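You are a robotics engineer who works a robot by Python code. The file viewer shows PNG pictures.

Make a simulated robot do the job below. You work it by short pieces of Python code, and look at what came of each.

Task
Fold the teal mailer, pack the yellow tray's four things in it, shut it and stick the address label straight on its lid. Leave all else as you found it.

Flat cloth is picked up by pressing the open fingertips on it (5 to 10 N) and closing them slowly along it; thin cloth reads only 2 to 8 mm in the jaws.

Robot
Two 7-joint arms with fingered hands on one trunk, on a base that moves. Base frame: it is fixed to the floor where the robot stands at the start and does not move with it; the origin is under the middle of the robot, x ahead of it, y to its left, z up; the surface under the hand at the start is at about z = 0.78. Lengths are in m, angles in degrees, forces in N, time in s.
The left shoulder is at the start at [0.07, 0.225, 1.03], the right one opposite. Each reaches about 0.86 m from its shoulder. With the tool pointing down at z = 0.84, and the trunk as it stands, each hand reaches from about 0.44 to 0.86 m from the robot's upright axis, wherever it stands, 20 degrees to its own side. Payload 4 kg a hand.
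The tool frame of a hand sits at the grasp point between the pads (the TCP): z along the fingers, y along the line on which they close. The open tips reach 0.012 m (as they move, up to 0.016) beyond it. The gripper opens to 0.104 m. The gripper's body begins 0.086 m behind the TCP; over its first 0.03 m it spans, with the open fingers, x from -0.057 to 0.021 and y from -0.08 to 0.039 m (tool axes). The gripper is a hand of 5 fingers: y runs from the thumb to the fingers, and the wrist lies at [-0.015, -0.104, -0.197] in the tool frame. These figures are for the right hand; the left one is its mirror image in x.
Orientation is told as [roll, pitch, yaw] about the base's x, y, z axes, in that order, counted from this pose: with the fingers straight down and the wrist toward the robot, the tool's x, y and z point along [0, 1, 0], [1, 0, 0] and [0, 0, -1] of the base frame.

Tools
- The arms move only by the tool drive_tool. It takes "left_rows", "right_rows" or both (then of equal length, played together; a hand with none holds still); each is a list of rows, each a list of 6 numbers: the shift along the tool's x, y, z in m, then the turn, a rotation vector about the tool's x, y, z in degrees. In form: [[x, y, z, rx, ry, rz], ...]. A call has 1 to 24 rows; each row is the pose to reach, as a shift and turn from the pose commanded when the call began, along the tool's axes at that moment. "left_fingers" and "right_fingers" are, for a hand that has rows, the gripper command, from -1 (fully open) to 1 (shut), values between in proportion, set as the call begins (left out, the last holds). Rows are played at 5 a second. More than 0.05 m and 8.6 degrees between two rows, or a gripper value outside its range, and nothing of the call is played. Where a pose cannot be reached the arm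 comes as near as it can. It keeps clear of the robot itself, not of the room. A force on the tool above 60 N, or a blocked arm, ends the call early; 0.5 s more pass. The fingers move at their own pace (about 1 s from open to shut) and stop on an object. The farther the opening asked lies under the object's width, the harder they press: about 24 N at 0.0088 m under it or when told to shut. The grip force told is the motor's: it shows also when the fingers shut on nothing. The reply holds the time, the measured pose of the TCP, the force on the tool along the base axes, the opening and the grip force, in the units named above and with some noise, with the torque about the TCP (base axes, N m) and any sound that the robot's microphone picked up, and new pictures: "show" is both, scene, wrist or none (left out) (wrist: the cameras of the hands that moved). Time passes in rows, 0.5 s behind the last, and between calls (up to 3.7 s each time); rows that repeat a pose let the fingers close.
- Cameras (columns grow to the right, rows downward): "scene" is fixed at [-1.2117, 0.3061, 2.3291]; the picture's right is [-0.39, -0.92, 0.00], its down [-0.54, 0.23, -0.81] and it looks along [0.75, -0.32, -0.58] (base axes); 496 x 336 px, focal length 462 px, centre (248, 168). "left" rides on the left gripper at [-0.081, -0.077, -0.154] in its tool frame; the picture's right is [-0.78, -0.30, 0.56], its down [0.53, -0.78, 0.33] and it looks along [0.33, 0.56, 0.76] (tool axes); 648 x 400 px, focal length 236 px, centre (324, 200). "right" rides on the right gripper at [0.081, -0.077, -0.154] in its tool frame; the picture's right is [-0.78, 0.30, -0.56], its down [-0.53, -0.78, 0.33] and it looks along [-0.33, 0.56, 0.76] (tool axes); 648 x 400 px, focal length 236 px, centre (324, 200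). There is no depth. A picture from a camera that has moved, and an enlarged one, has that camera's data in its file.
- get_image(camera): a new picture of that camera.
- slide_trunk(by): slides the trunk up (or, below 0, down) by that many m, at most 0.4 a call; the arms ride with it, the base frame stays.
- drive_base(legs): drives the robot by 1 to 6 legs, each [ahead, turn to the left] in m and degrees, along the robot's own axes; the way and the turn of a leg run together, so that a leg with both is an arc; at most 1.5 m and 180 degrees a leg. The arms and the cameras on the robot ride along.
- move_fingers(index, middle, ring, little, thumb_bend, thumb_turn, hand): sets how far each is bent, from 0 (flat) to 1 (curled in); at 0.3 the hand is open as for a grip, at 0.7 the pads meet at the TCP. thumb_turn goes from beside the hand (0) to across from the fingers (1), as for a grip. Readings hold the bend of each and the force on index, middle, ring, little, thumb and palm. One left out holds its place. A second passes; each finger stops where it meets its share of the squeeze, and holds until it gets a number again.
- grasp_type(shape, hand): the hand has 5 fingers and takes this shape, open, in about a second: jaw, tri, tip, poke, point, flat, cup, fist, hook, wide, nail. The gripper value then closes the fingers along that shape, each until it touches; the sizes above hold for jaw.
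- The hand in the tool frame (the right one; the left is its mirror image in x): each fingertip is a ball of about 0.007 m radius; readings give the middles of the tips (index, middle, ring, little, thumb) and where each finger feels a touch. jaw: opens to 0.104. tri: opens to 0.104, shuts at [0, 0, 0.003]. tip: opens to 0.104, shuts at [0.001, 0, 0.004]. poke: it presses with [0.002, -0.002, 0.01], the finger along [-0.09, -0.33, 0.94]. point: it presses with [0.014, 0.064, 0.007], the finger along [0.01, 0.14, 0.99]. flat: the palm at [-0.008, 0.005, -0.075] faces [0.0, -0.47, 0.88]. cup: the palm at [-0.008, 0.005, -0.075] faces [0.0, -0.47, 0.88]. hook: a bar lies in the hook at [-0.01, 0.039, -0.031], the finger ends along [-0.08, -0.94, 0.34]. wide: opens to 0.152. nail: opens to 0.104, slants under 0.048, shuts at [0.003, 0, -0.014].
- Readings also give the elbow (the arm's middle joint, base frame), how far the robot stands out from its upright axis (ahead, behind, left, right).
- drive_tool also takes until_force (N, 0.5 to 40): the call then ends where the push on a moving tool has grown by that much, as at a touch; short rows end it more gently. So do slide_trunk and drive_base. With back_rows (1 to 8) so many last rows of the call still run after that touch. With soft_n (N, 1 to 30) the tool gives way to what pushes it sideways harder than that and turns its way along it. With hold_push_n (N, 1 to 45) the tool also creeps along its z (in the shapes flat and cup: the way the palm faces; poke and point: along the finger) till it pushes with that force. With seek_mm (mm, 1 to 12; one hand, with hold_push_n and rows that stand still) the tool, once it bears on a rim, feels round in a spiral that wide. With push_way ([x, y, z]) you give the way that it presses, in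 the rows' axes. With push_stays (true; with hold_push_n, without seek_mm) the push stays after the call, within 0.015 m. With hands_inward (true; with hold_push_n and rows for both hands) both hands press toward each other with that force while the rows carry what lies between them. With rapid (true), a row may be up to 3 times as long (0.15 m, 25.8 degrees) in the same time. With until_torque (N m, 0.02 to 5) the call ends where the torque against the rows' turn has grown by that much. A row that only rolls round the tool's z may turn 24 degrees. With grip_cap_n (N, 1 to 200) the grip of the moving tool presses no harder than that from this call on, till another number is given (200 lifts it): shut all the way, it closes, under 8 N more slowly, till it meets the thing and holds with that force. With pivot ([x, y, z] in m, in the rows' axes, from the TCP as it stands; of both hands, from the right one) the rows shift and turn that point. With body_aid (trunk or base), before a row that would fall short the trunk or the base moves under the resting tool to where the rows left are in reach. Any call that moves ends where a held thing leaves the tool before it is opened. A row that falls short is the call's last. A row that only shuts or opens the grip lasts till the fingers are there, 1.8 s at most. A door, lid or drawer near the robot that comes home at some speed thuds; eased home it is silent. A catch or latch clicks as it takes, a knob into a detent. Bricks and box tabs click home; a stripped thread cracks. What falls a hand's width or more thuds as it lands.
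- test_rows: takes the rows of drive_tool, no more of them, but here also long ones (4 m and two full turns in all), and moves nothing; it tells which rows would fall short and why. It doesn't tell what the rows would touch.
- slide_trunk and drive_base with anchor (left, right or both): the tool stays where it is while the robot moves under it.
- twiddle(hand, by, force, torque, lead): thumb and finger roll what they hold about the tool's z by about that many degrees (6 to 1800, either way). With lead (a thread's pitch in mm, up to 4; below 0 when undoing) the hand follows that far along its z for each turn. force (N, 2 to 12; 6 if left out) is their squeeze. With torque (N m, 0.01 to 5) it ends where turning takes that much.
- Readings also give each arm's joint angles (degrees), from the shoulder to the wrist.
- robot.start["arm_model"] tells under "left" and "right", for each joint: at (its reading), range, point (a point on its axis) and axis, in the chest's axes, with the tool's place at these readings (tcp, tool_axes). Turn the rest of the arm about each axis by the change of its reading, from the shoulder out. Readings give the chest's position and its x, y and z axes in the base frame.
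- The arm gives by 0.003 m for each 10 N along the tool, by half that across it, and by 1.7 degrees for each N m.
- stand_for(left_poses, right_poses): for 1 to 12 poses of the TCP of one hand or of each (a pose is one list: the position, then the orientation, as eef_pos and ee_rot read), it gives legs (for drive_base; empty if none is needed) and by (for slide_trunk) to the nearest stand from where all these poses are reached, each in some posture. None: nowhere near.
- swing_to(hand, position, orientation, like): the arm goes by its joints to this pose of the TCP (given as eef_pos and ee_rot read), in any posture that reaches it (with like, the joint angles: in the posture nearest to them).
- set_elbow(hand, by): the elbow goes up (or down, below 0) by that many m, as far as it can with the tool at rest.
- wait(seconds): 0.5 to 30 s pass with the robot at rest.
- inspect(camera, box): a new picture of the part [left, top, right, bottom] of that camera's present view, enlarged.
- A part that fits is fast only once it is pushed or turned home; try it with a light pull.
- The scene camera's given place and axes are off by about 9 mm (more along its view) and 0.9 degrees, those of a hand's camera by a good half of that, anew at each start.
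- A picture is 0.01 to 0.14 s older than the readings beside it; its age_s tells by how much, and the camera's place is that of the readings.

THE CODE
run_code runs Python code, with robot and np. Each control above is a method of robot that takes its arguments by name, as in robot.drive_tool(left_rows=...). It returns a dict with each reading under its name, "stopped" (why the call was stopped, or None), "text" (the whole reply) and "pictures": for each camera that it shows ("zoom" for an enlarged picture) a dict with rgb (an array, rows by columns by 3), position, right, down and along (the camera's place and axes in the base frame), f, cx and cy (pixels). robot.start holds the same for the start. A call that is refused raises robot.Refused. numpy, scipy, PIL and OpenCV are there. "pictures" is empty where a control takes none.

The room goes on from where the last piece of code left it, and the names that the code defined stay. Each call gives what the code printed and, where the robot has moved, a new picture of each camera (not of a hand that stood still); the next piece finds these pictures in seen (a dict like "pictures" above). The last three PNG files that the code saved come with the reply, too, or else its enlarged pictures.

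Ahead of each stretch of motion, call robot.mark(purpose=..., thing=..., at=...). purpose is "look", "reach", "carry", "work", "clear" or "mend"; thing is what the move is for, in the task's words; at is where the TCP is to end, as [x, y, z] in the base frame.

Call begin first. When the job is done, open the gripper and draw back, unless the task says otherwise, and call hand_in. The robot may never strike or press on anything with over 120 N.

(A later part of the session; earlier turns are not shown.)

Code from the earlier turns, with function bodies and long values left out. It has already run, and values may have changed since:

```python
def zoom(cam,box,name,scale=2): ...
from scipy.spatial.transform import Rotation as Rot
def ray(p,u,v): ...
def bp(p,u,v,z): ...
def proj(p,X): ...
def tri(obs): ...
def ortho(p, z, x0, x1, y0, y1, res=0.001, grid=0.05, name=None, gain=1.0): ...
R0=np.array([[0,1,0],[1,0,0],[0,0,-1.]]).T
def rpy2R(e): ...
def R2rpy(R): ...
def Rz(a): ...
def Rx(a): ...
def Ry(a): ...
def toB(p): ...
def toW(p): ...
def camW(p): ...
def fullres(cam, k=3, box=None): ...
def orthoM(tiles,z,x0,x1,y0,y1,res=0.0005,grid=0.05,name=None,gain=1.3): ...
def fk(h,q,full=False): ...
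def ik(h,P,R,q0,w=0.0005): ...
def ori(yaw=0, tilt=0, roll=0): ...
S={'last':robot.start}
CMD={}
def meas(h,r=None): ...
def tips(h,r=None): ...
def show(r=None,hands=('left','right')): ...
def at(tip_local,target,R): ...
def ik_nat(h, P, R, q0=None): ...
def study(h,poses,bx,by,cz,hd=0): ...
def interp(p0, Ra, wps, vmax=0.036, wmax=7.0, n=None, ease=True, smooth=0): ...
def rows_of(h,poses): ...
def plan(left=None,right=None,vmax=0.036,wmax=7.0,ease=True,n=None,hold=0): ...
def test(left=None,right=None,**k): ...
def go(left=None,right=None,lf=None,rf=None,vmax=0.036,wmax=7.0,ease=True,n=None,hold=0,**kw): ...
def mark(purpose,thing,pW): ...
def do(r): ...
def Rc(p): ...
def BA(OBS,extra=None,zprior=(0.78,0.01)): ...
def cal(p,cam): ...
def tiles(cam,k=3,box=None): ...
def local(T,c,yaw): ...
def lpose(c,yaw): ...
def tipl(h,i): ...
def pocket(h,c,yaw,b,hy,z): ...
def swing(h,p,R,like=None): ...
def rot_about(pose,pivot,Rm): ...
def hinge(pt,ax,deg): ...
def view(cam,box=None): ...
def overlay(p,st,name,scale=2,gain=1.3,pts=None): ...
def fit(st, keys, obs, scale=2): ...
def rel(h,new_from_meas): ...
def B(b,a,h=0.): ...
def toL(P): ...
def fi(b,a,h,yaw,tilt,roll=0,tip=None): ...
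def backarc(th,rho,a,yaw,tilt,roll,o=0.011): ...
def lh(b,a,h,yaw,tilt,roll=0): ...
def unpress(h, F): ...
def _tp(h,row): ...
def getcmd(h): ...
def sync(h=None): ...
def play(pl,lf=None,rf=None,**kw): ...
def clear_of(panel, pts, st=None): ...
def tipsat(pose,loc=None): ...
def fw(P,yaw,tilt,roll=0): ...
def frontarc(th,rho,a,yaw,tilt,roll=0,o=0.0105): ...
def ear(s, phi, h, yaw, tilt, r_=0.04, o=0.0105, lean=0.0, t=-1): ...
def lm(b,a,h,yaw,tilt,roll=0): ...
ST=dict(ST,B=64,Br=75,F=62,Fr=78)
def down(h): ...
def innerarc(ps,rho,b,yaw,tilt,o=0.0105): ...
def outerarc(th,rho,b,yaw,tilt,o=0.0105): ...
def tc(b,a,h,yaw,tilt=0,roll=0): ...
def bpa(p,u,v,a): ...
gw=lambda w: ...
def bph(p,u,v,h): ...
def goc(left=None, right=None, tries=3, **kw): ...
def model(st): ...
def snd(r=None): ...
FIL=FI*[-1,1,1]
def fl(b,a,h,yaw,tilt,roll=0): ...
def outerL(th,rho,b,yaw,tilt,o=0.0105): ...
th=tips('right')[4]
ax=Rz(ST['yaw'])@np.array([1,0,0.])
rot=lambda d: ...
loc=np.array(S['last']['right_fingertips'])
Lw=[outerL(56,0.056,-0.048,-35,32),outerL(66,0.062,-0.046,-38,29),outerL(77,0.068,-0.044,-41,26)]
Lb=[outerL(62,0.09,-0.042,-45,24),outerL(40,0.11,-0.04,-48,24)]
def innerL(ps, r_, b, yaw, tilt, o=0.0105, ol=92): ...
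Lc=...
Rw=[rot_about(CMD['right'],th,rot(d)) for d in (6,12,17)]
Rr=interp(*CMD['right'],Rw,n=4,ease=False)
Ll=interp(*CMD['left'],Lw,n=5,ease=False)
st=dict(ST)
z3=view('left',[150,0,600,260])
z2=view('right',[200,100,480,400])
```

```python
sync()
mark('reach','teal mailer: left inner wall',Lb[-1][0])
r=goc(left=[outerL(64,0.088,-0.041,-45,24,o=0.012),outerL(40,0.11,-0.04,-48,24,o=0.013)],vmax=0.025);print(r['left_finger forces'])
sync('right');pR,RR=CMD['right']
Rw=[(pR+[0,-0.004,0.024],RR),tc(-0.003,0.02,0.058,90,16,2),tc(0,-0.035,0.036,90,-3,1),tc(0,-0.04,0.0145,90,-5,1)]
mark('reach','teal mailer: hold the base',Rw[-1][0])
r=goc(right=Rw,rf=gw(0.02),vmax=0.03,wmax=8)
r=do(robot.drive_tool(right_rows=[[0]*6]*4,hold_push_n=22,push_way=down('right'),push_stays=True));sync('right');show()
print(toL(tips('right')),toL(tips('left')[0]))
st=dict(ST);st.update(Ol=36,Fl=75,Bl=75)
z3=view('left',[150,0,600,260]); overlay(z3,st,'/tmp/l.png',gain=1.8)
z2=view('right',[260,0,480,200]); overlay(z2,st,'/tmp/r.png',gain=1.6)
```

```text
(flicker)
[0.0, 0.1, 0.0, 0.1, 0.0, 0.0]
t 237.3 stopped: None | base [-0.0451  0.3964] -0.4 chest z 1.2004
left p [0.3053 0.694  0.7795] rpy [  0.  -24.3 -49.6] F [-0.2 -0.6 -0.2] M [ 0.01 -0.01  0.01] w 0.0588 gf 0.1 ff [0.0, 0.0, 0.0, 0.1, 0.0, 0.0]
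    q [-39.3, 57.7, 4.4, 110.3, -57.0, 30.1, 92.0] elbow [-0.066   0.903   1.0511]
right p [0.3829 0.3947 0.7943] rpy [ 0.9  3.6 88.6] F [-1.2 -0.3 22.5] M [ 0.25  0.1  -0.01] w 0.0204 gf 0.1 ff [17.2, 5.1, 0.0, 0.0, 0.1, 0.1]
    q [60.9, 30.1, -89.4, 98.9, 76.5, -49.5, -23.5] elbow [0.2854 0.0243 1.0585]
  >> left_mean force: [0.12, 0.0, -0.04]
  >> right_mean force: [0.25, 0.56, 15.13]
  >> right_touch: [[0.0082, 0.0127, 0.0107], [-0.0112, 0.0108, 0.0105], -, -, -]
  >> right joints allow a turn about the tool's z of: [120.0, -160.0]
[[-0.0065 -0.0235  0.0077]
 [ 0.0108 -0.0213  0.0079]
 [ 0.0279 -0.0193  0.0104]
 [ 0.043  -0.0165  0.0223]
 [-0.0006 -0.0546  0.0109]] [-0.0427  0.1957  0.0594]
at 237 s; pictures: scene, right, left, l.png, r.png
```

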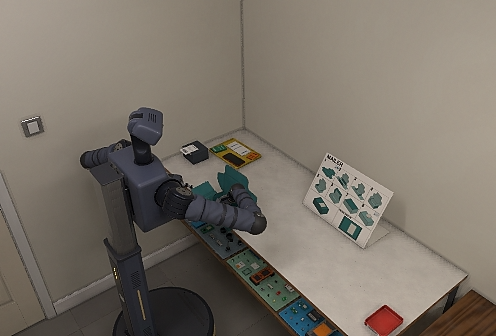

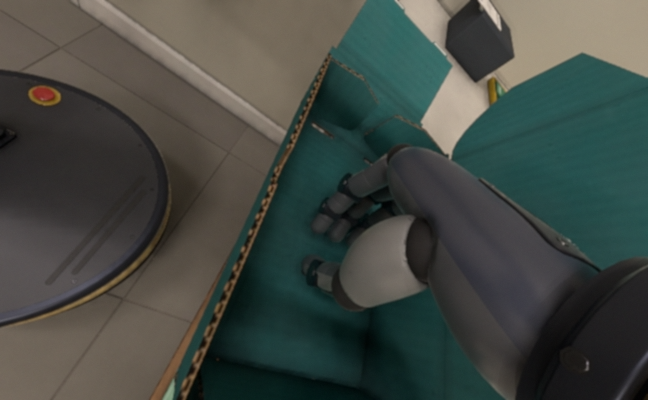

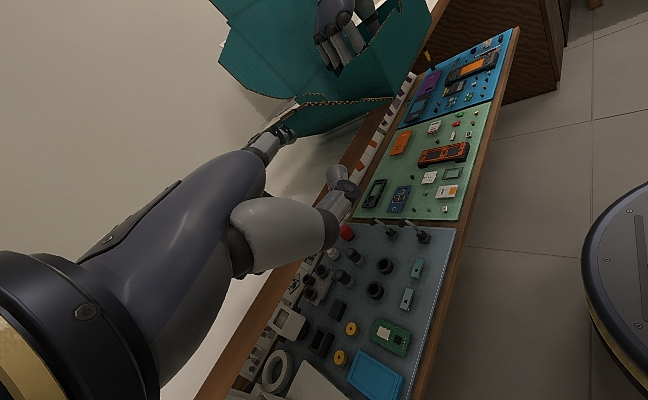

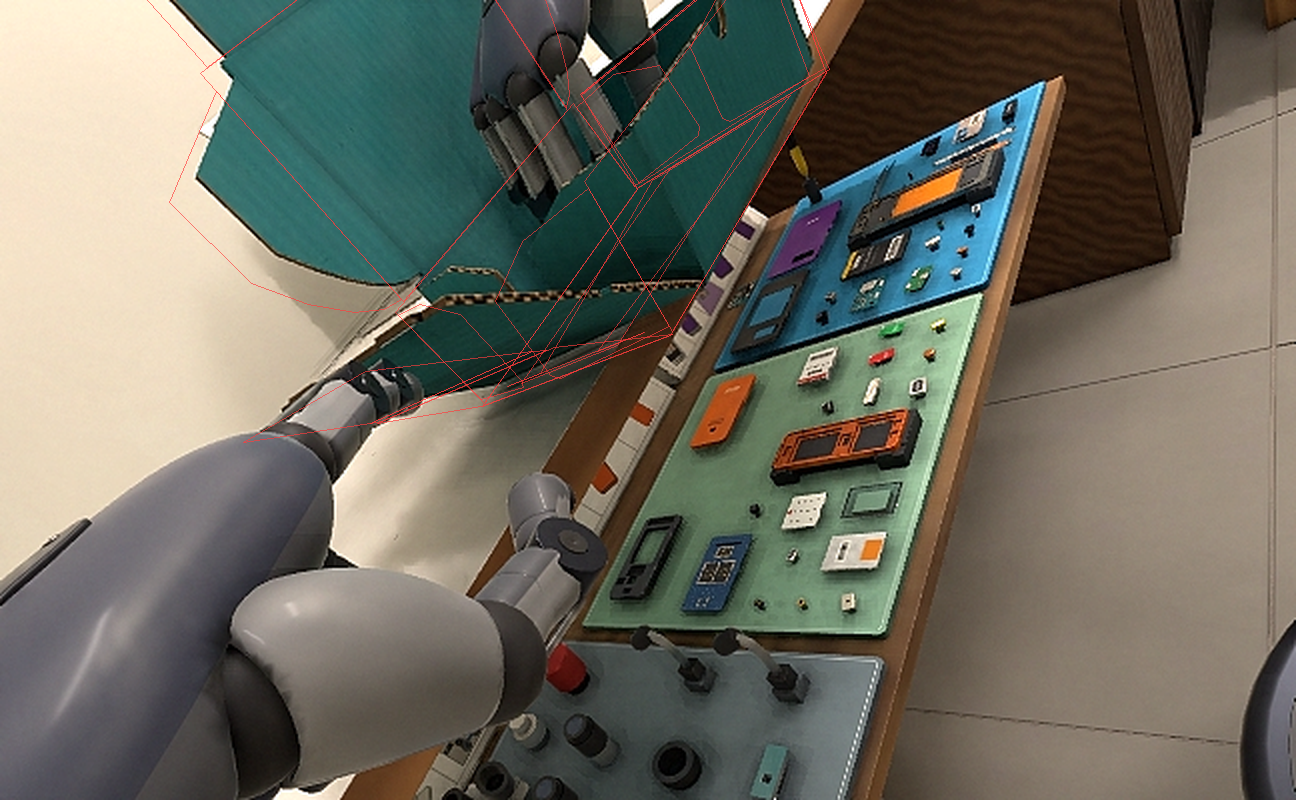

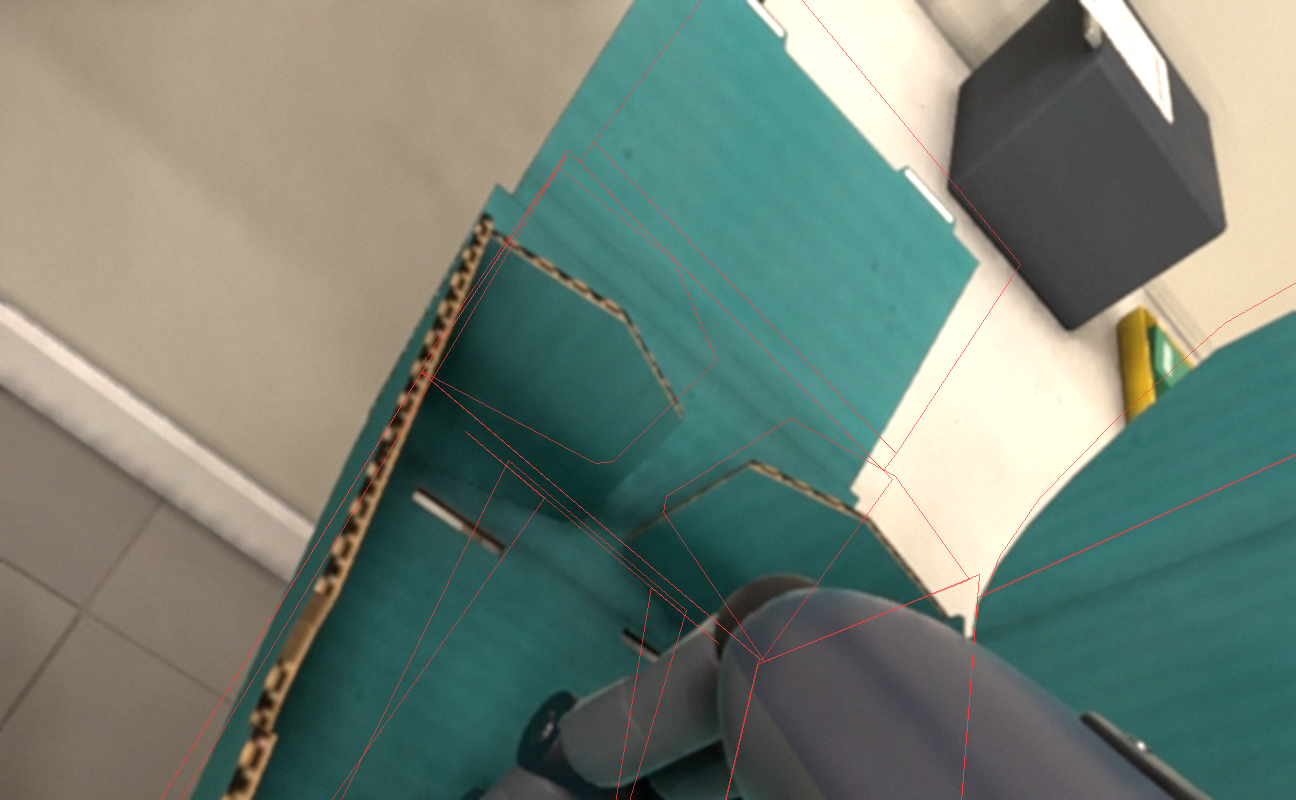

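```python
s2=fit(st,['Ol','Fl','Bl','F','B','x','y','yaw'],[(z2,'Il',2,978,263),(z2,'Ol',1,498,185),(z2,'Ol',2,858,500),(z2,'Fl',3,680,412),(z2,'Fl',2,622,313),(z2,'F',2,487,218),(z2,'Bl',3,752,463),(z2,'Bl',2,866,517),(z2,'slots',3,459,522),(z3,'Ol',0,698,285),(z3,'Ol',1,612,290),(z3,'Il',1,440,300),(z3,'F',0,812,62),(z3,'Wl',2,197,176)])
ST.update({k:s2[k] for k in ['Ol','Fl','Bl','F','B','x','y','yaw']})
print(toL(tips('right')),toL(tips('left')[0]))
z3=view('left',[150,0,600,260]); overlay(z3,ST,'/tmp/l.png',gain=1.8)
z2=view('right',[150,0,520,400]); overlay(z2,ST,'/tmp/r.png',gain=1.6)
```

```text
{'x': 0.3897, 'y': 0.4078, 'tilt': 0, 'B': 84.9, 'L': 4.3, 'yaw': 4.2, 'roll': 0, 'Or': 90, 'Br': 90, 'Wr': -10.1, 'F': 84.6, 'Fr': 90, 'Sr': 78, 'Ir': 102, 'Fl': 79.7, 'Bl': 76.2, 'Ol': 34.7} res [-0.5  1.6  2.9 -0.9  3.5 -2.1  0.3  0.2  1.4 -0.3  5.6 -8.6  4.1  1.8  4.1  1.7  6.  -1.7 10.2 -0.8  0.2 -3.7  9.5 -0.1  0.1  3.3  5.5 -8.8]
[[-0.0126  0.0005  0.0077]
 [ 0.0047  0.001   0.0079]
 [ 0.022   0.0013  0.0104]
 [ 0.0373  0.0026  0.0223]
 [-0.0099 -0.031   0.0109]] [-0.0273  0.2222  0.0594]
at 237 s; pictures: l.png, r.png
```

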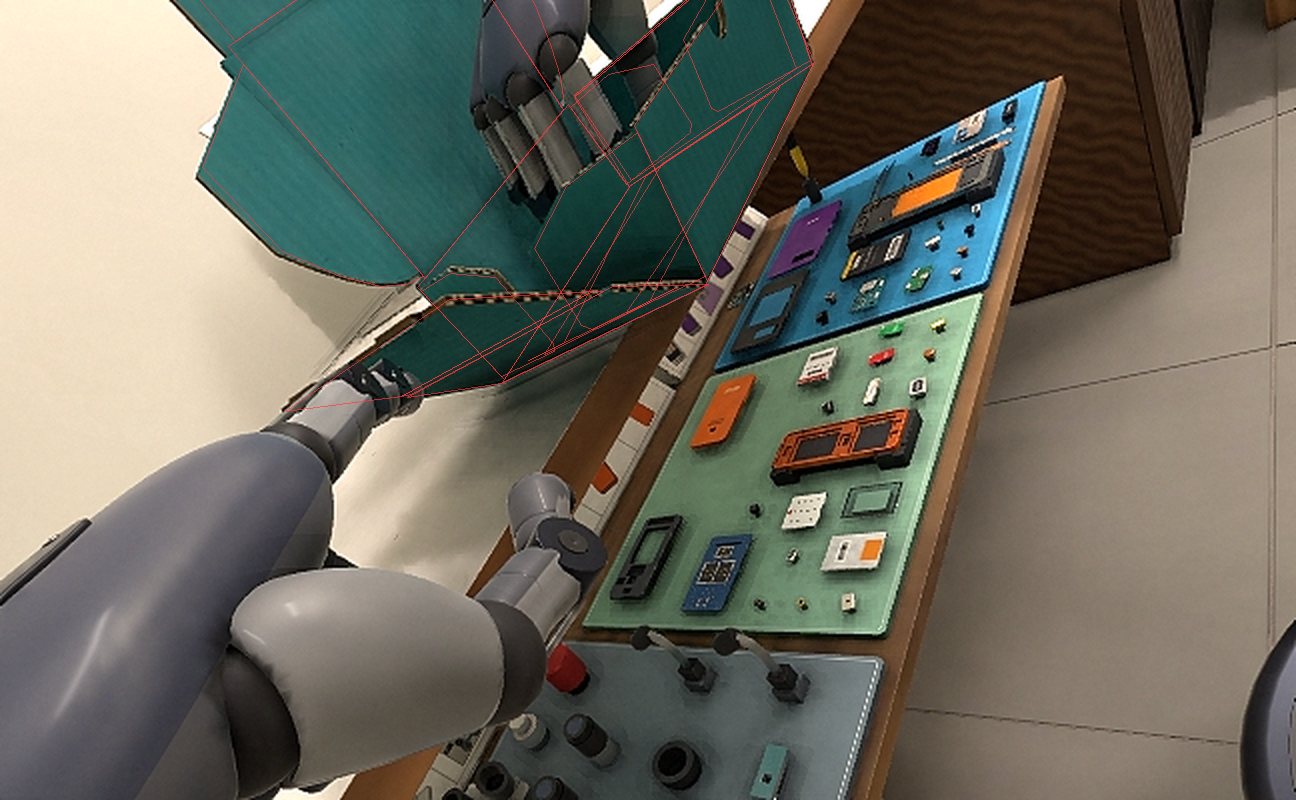

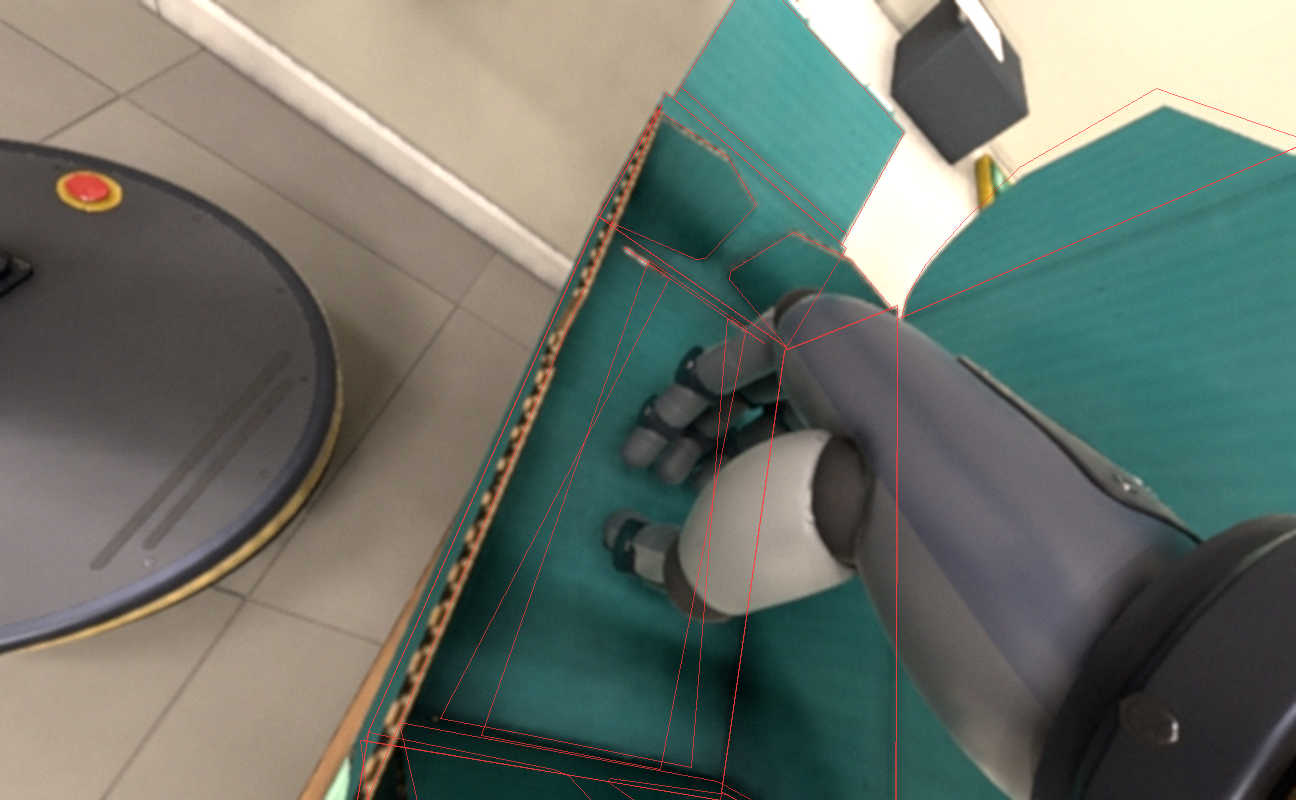

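```python
sync()
r=goc(right=[(meas('right')[0]+[0,-0.001,0.007],CMD['right'][1]),tc(0,-0.04,0.021,88,-5,1),tc(0,-0.043,0.0145,88,-5,1)],n=3,ease=False)
r=do(robot.drive_tool(right_rows=[[0]*6]*4,hold_push_n=22,push_way=down('right'),push_stays=True));sync('right')
print(toL(tips('right')))
Lc=[outerL(36,0.112,-0.036,-53,24),outerL(48,0.112,-0.038,-54,23),outerL(62,0.112,-0.038,-55,22),outerL(76,0.112,-0.038,-56,20),outerL(90,0.113,-0.038,-57,18)]
Ld=[innerL(p,0.05,-0.036,-58,t) for p,t in [(105,16),(120,13),(135,9),(150,5),(165,1),(178,-2)]]
test(left=Lc+Ld,vmax=0.02)
mark('work','teal mailer: fold the left side wall up and its inner wall over',Ld[-1][0])
r=goc(left=Lc,vmax=0.022);show();print(toL(tips('left')[0]),snd())
st=dict(ST);st.update(Ol=88,Fl=90,Bl=90)
z3=view('left',[150,0,600,260]); overlay(z3,st,'/tmp/l.png',gain=1.8)
z2=view('right',[260,0,480,200]); overlay(z2,st,'/tmp/r.png',gain=1.6)
```

```text
[[-0.0067 -0.0254  0.0075]
 [ 0.0117 -0.0244  0.0074]
 [ 0.0286 -0.0226  0.0097]
 [ 0.0437 -0.0203  0.0217]
 [-0.0012 -0.0569  0.0104]]
11 rows: every row is in reach
left fingertips at the last pose, as now bent (base frame): [[0.529, -0.224, 0.858], [0.61, -0.159, 0.894], [0.623, -0.168, 0.899], [0.632, -0.174, 0.903], [0.551, -0.153, 0.863]]
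t 243.1 stopped: None | base [-0.0451  0.3964] -0.4 chest z 1.2017
left p [0.3036 0.5917 0.8404] rpy [  0.3 -18.  -52.8] F [ 0.3  0.5 -0.3] M [-0.03 -0.    0.01] w 0.0618 gf 0.7 ff [0.7, 0.0, 0.1, 0.1, 0.1, 0.1]
    q [-27.8, 39.2, 5.3, 131.3, -110.7, 52.1, 139.9] elbow [-0.0724  0.8349  0.9658]
right p [0.3933 0.3672 0.7966] rpy [ 0.8  4.1 92.2] F [-2.1 -3.3 21.6] M [0.3  0.12 0.1 ] w 0.0224 gf 0.0 ff [13.6, 7.8, 0.1, 0.0, 0.0, 0.1]
    q [61.1, 32.9, -88.0, 97.4, 82.6, -51.4, -33.8] elbow [0.2786 0.0087 1.0639]
  >> left_touch: [[-0.0159, 0.1056, -0.0264], -, -, -, -]
  >> right_touch: [[0.0099, 0.0179, 0.0123], [-0.0103, 0.0158, 0.0117], -, -, -]
  >> left joints allow a turn about the tool's z of: [250.0, -50.0]
[-0.0356  0.1123  0.1142] []
at 243 s; pictures: scene, right, left, l.png, r.png
```

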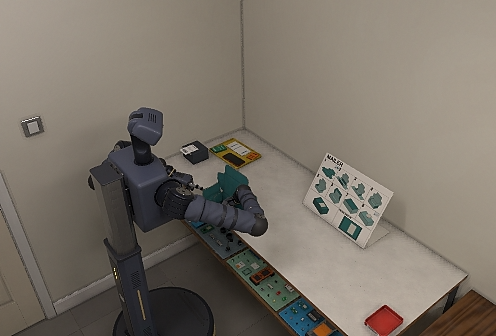

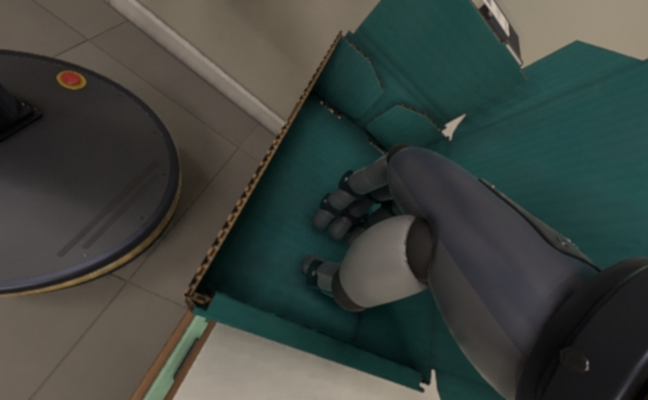

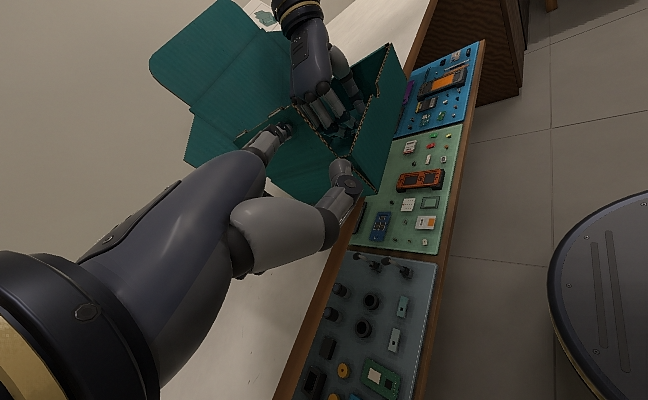

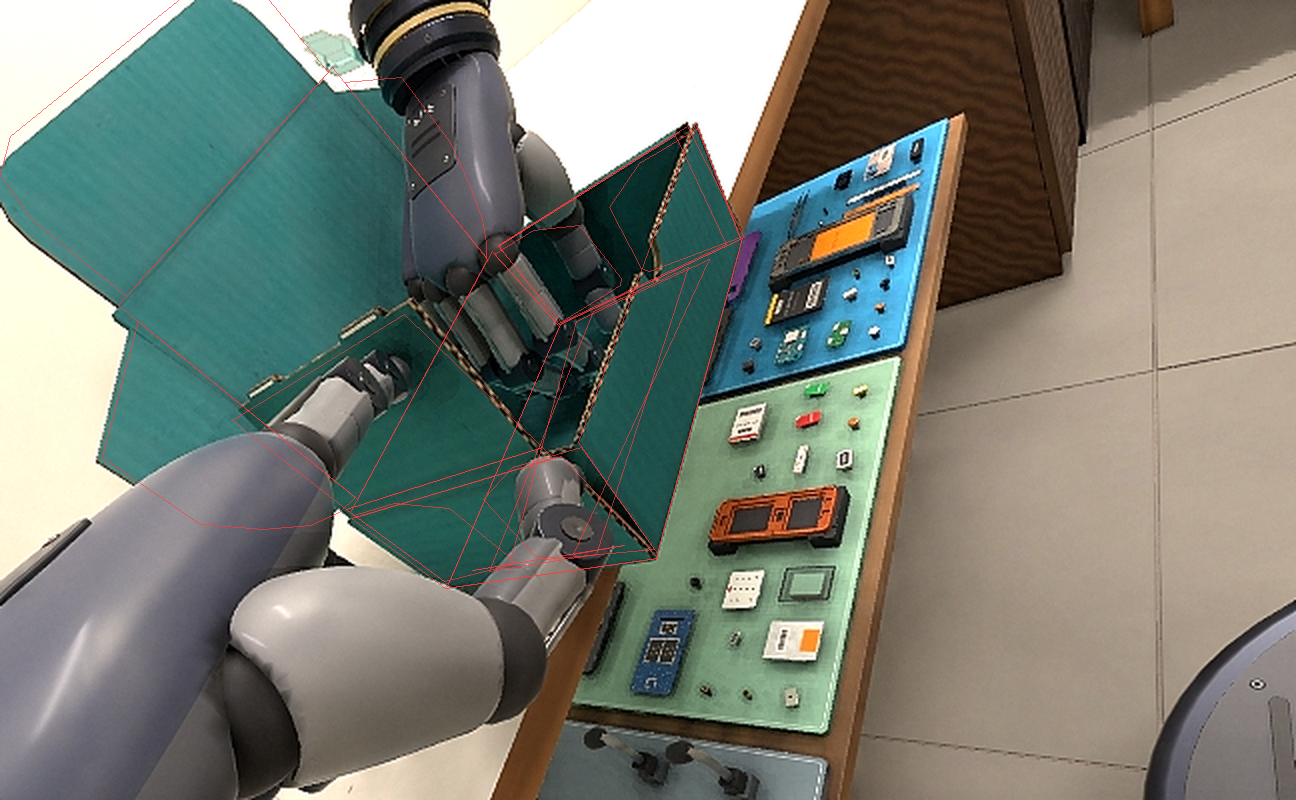

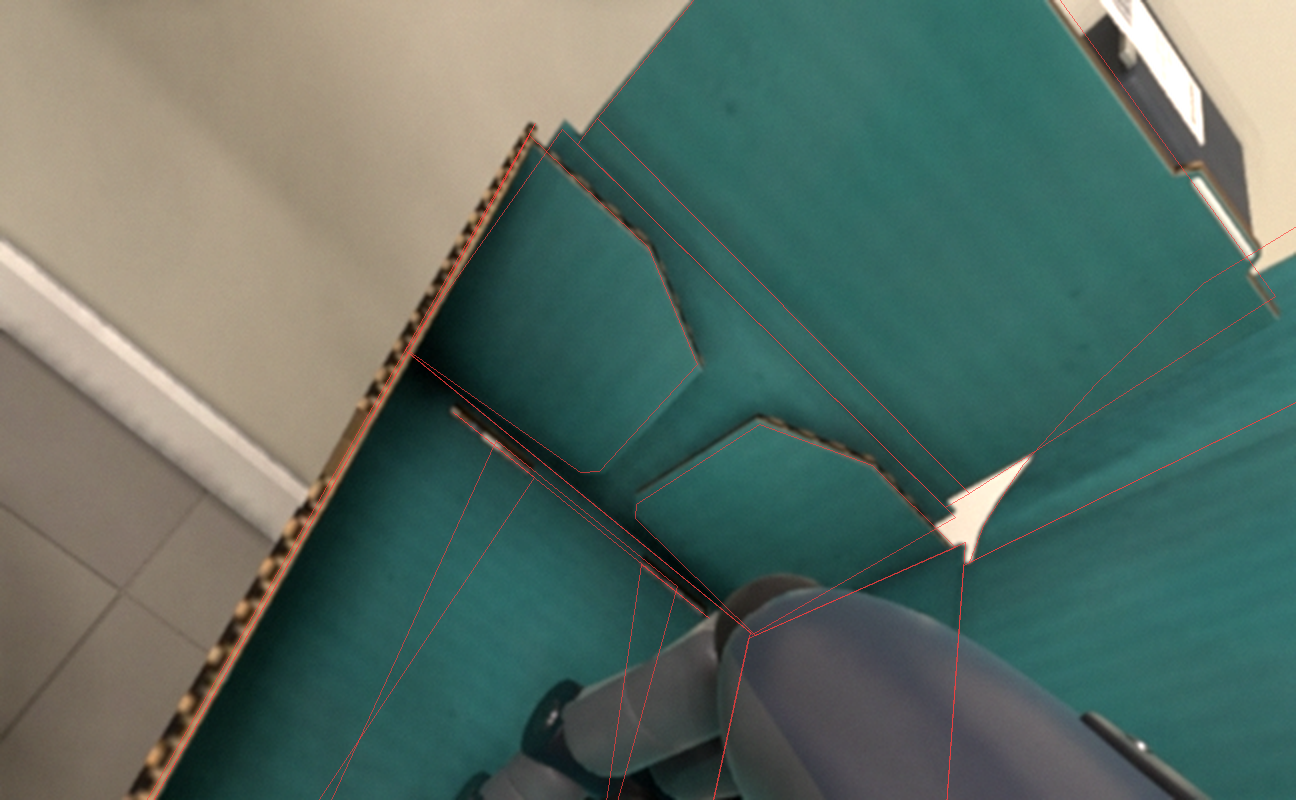

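```python
print([j['range'] for j in robot.start['arm_model']['left']['joints']] if 'joints' in robot.start['arm_model']['left'] else robot.start['arm_model']['left'].keys())
test(left=Ld,vmax=0.012)
r=goc(left=Ld[:3],vmax=0.01,ease=False);show();print(toL(tips('left')[0]),snd())
st=dict(ST);st.update(Ol=92,Sl=43,Fl=90,Bl=90)
z3=view('left',[200,30,480,230]); overlay(z3,st,'/tmp/l.png',gain=1.8)
z2=view('right',[280,0,560,200]); overlay(z2,st,'/tmp/r.png',gain=1.6)
```

```text
dict_keys(['at', 'range', 'point', 'axis', 'slides', 'tcp', 'tool_axes'])
6 rows: every row is in reach
left fingertips at the last pose, as now bent (base frame): [[0.526, -0.228, 0.862], [0.61, -0.159, 0.894], [0.623, -0.168, 0.899], [0.632, -0.174, 0.903], [0.55, -0.153, 0.863]]
t 244.5 stopped: None | base [-0.0451  0.3964] -0.4 chest z 1.2014
left p [0.3026 0.5568 0.8483] rpy [ -0.   -9.3 -53.6] F [0.6 0.4 0.7] M [-0.13 -0.04  0.04] w 0.0665 gf 1.4 ff [1.7, 0.1, 0.1, 0.1, 0.0, 0.0]
    q [-15.6, 38.0, -5.9, 135.6, -126.4, 65.2, 157.2] elbow [-0.0227  0.8226  0.9434]
right p [0.3926 0.3675 0.7967] rpy [ 0.8  4.1 92.2] F [-1.4 -3.4 22. ] M [0.28 0.16 0.08] w 0.0197 gf 0.0 ff [17.7, 4.6, 0.0, 0.0, 0.0, 0.0]
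    q [61.2, 32.9, -88.0, 97.5, 82.7, -51.4, -33.8] elbow [0.2786 0.0087 1.0639]
  >> left_touch: [[-0.0159, 0.1084, -0.033], -, -, -, -]
  >> right_touch: [[0.0085, 0.0185, 0.0114], [-0.0101, 0.015, 0.0109], -, -, -]
  >> left joints allow a turn about the tool's z of: [280.0, -30.0]
[-0.0351  0.0661  0.1171] []
at 244 s; pictures: scene, left, l.png, r.png
```

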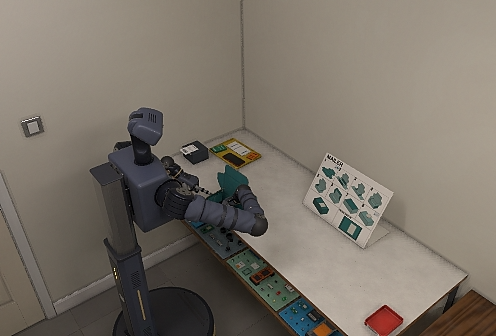

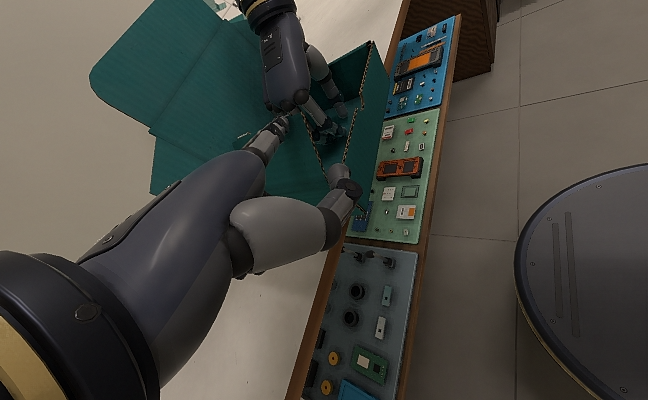

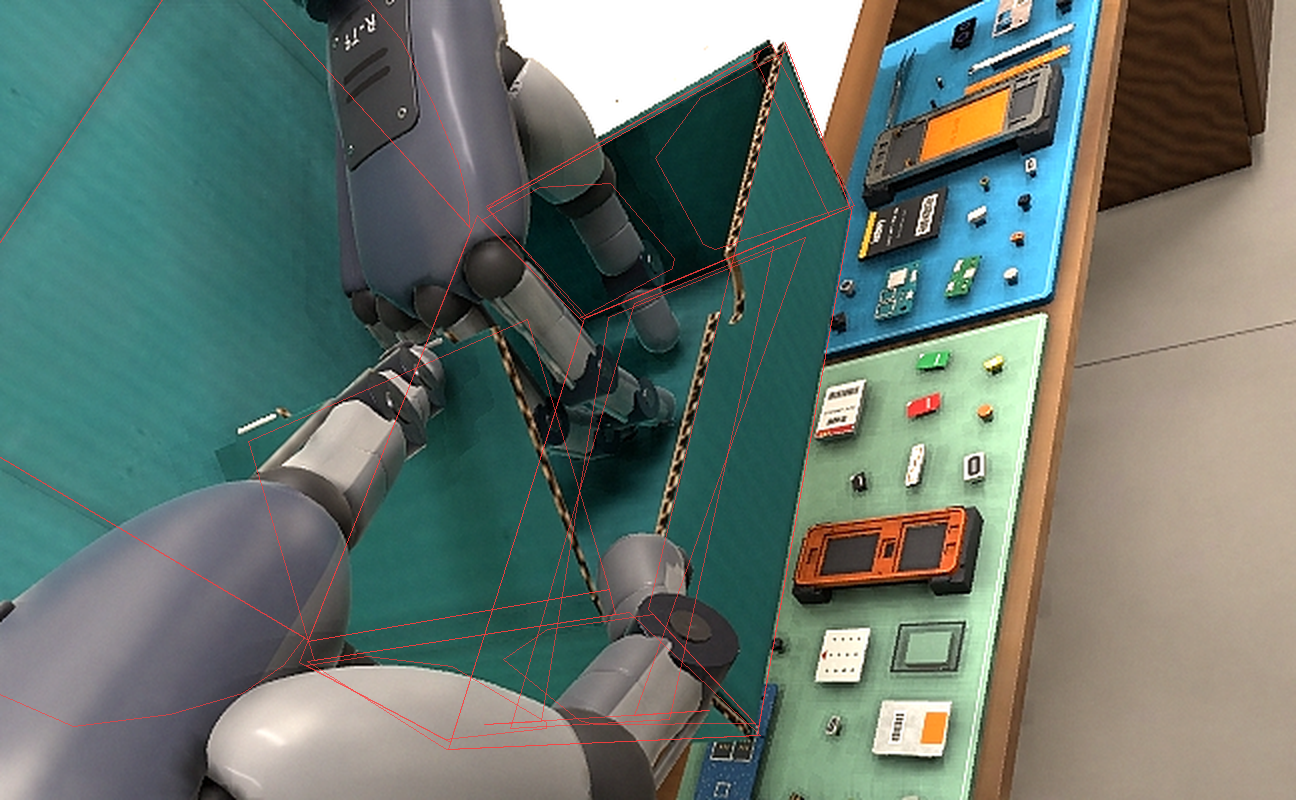

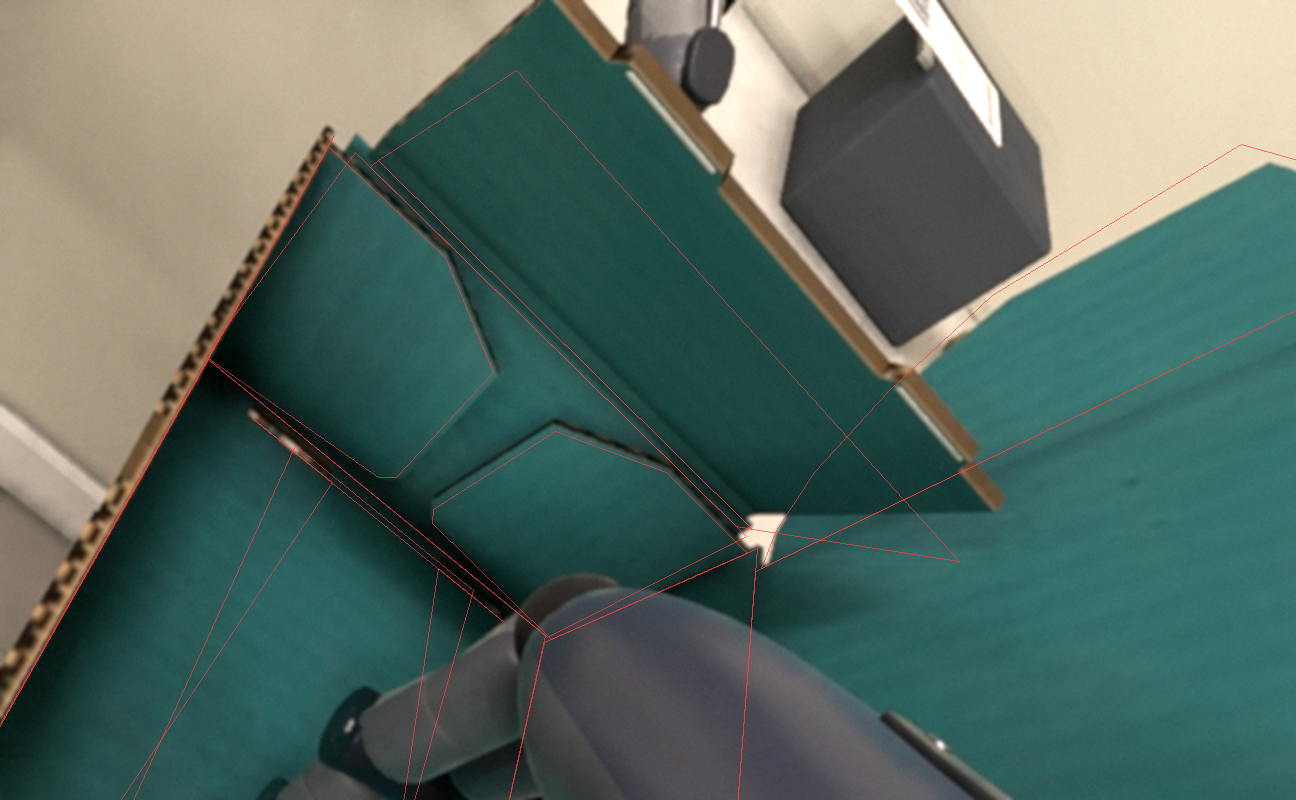

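```python
print(S['last']['left_fingertips'],S['last']['left_bend'],robot.start['arm_model']['left']['range'])
print(toL(Ld[2][0]+Ld[2][1]@FIL),toL(CMD['left'][0]),toL(Ld[2][0]),toL(meas('left')[0]))
s2=fit(st,['Ol','Sl'],[(z2,'Il',2,997,503),(z2,'Ol',1,357,136),(z3,'Il',1,495,329),(z3,'Il',2,216,452)])
```

```text
[[-0.0128, 0.1039, -0.035], [0.009, -0.0071, -0.0582], [0.0248, -0.0087, -0.0635], [0.0368, -0.0106, -0.0666], [-0.0383, 0.0266, -0.027]] [0.0, 1.0, 1.0, 1.0, 0.94, 0.63] [[-66.0, 170.0], [-23.0, 147.0], [-147.0, 147.0], [2.0, 144.0], [-164.0, 164.0], [-115.0, 115.0], [-172.0, 172.0]]
[-0.036   0.0729  0.105 ] [-0.0745  0.156   0.066 ] [-0.0745  0.1561  0.0658] [-0.0759  0.1549  0.0658]
{'x': 0.3897, 'y': 0.4078, 'tilt': 0, 'B': 84.9, 'L': 4.3, 'yaw': 4.2, 'roll': 0, 'Or': 90, 'Br': 90, 'Wr': -10.1, 'F': 84.6, 'Fr': 90, 'Sr': 78, 'Ir': 102, 'Fl': 90, 'Bl': 90, 'Ol': 89.6, 'Sl': 37.0} res [ 0.5  1.2  1.8 10.   0.4  4.7  1.   4. ]
at 244 s; pictures: none, as the robot has not moved
```

```python
FIL=np.array([-0.0128,0.1039,-0.035])
Ld=[innerL(p,r_,-0.036,yw,t,ol=90) for p,r_,yw,t in [(140,0.057,-60,8),(155,0.052,-62,7),(170,0.049,-63,6),(184,0.048,-64,5)]]
test(left=Ld,vmax=0.012)
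r=goc(left=Ld,vmax=0.011,ease=False);show();print(toL(tips('left')[0]),snd())
st=dict(ST);st.update(Ol=90,Sl=85,Il=6,Fl=90,Bl=90)
z3=view('left',[200,30,480,230]); overlay(z3,st,'/tmp/l.png',gain=1.8)
z2=view('right',[280,0,560,200]); overlay(z2,st,'/tmp/r.png',gain=1.6)
```

```text
5 rows: every row is in reach
left fingertips at the last pose, as now bent (base frame): [[0.532, -0.224, 0.852], [0.628, -0.16, 0.865], [0.641, -0.17, 0.87], [0.649, -0.177, 0.874], [0.569, -0.152, 0.837]]
t 245.8 stopped: None | base [-0.0451  0.3964] -0.4 chest z 1.2014
left p [0.309  0.5526 0.8074] rpy [  0.1  -5.5 -59.7] F [-0.7  0.8  2.5] M [-0.17 -0.04 -0.03] w 0.0623 gf 0.8 ff [1.5, 0.0, 0.1, 0.0, 0.0, 0.0]
    q [-11.0, 37.3, -12.6, 127.9, -125.8, 65.8, 149.9] elbow [-0.0038  0.8163  0.9359]
right p [0.3931 0.3678 0.7968] rpy [ 0.7  4.  92.4] F [-1.8 -3.3 23. ] M [0.34 0.14 0.03] w 0.0223 gf 0.0 ff [19.9, 2.2, 0.0, 0.0, 0.0, 0.0]
    q [61.1, 32.9, -88.0, 97.4, 82.6, -51.3, -33.9] elbow [0.278  0.0094 1.0629]
  >> left_touch: [[-0.0143, 0.0985, -0.0246], -, -, -, -]
  >> right_touch: [[0.0084, 0.0185, 0.0116], [-0.0111, 0.0156, 0.0115], -, -, -]
  >> left joints allow a turn about the tool's z of: [280.0, -40.0]
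[-0.0406  0.0564  0.0641] []
at 246 s; pictures: scene, left, l.png, r.png
```

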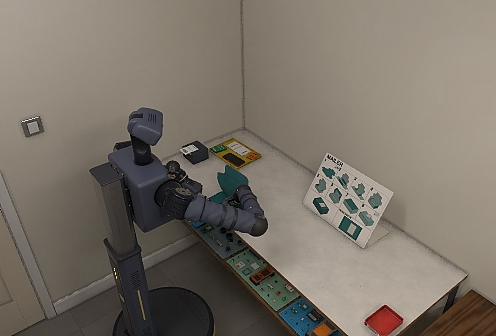

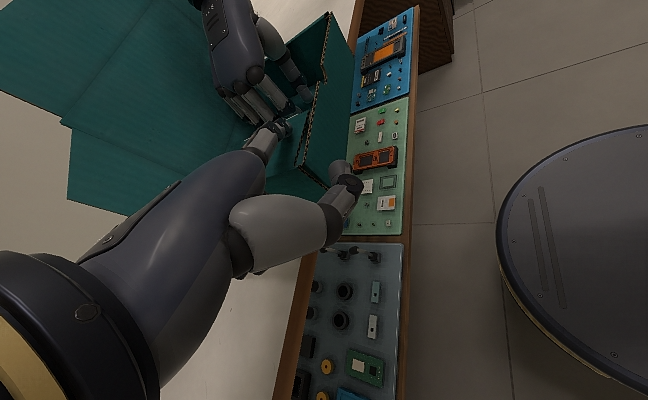

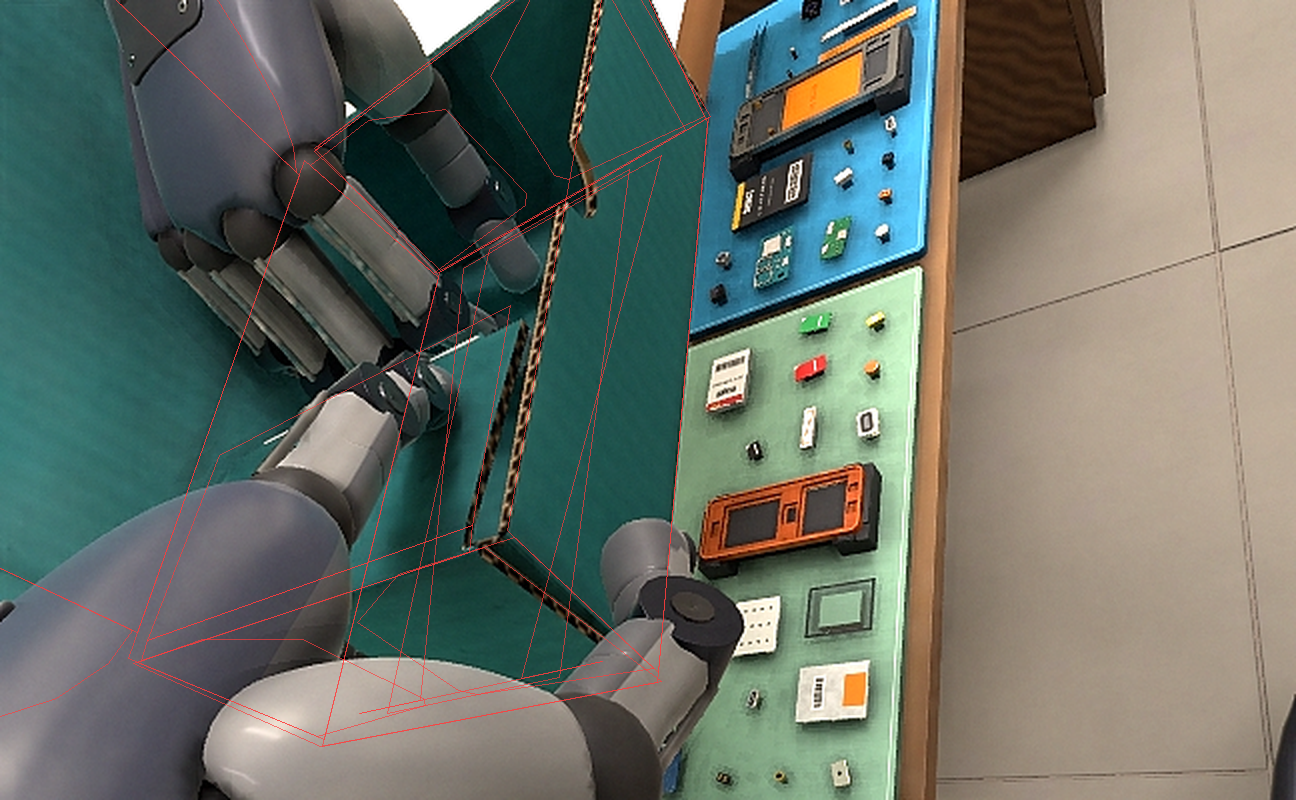

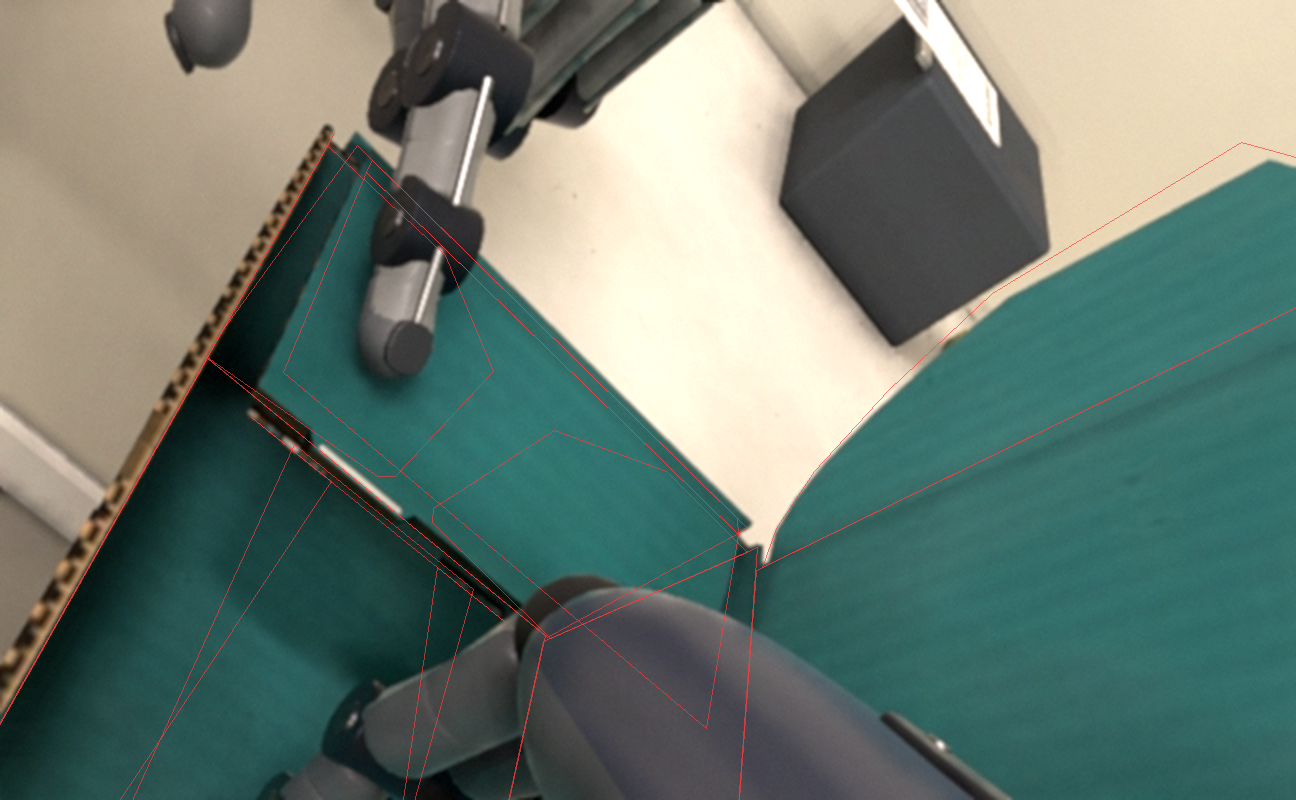

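```python
zz=view('right',[280,0,500,170])
pn,Rn=meas('right');pt=np.array([0.3849,0.3921,0.7956]);Rt=Rot.from_euler('xyz',[0.7,3.9,89.2],degrees=True).as_matrix()@R0
D=Rt@Rn.T;zo=dict(zz);zo['position']=pt+D@(zz['position']-pn)
for k in ('right','down','along'): zo[k]=D@zz[k]
pl_=np.array([0.377,0.5459,0.8279]);Rl=Rot.from_euler('xyz',[0.1,2.1,1.3],degrees=True).as_matrix()@R0
def bpt(p,u,v,x,pT,RT):
    o,d=ray(p,u/2,v/2);o=RT.T@(o-pT);d=RT.T@d;return o+d*(x-o[0])/d[0]
for n_,u,v,x in [('MCP',1160,275,-0.008),('PIP',835,428,-0.016),('DIP',790,287,-0.015),('tip',885,168,-0.0055),('mPIP',958,485,0.001)]:
    print(n_,bpt(zo,u,v,x,pl_,Rl))
print(S['last']['left_fingertips'],S['last']['left_bend'])
H1=tc(-0.004,0.150,0.040,-86,-5);H2=tc(-0.004,0.112,0.041,-88,-4)
test(left=[H1,H2],vmax=0.015)
print(toL(tipsat(H1,np.array(S['last']['left_fingertips']))),toL(tipsat(H2,np.array(S['last']['left_fingertips']))))
```

```text
MCP [-0.008   0.0323 -0.0797]
PIP [-0.016   0.0186 -0.0347]
DIP [-0.015  -0.0065 -0.0432]
tip [-0.0055 -0.0081 -0.0599]
mPIP [ 0.001   0.0521 -0.0373]
[[-0.015, 0.1005, -0.0297], [0.009, -0.0071, -0.0582], [0.0248, -0.0087, -0.0635], [0.0368, -0.0106, -0.0666], [-0.0401, 0.0266, -0.028]] [0.0, 1.0, 1.0, 1.0, 0.95, 0.59]
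8 rows: every row is in reach
left fingertips at the last pose, as now bent (base frame): [[0.496, -0.259, 0.847], [0.603, -0.243, 0.882], [0.61, -0.257, 0.887], [0.615, -0.267, 0.891], [0.556, -0.207, 0.85]]
[[-0.0118  0.0465  0.0608]
 [ 0.0048  0.1526  0.0986]
 [ 0.0205  0.1549  0.104 ]
 [ 0.0324  0.1573  0.1073]
 [-0.042   0.1183  0.0656]] [[-0.0154  0.0092  0.0636]
 [ 0.0049  0.1153  0.0996]
 [ 0.0206  0.1171  0.105 ]
 [ 0.0326  0.1192  0.1082]
 [-0.0431  0.0821  0.0671]]
at 246 s; pictures: scene, 1348_zoom.png
```

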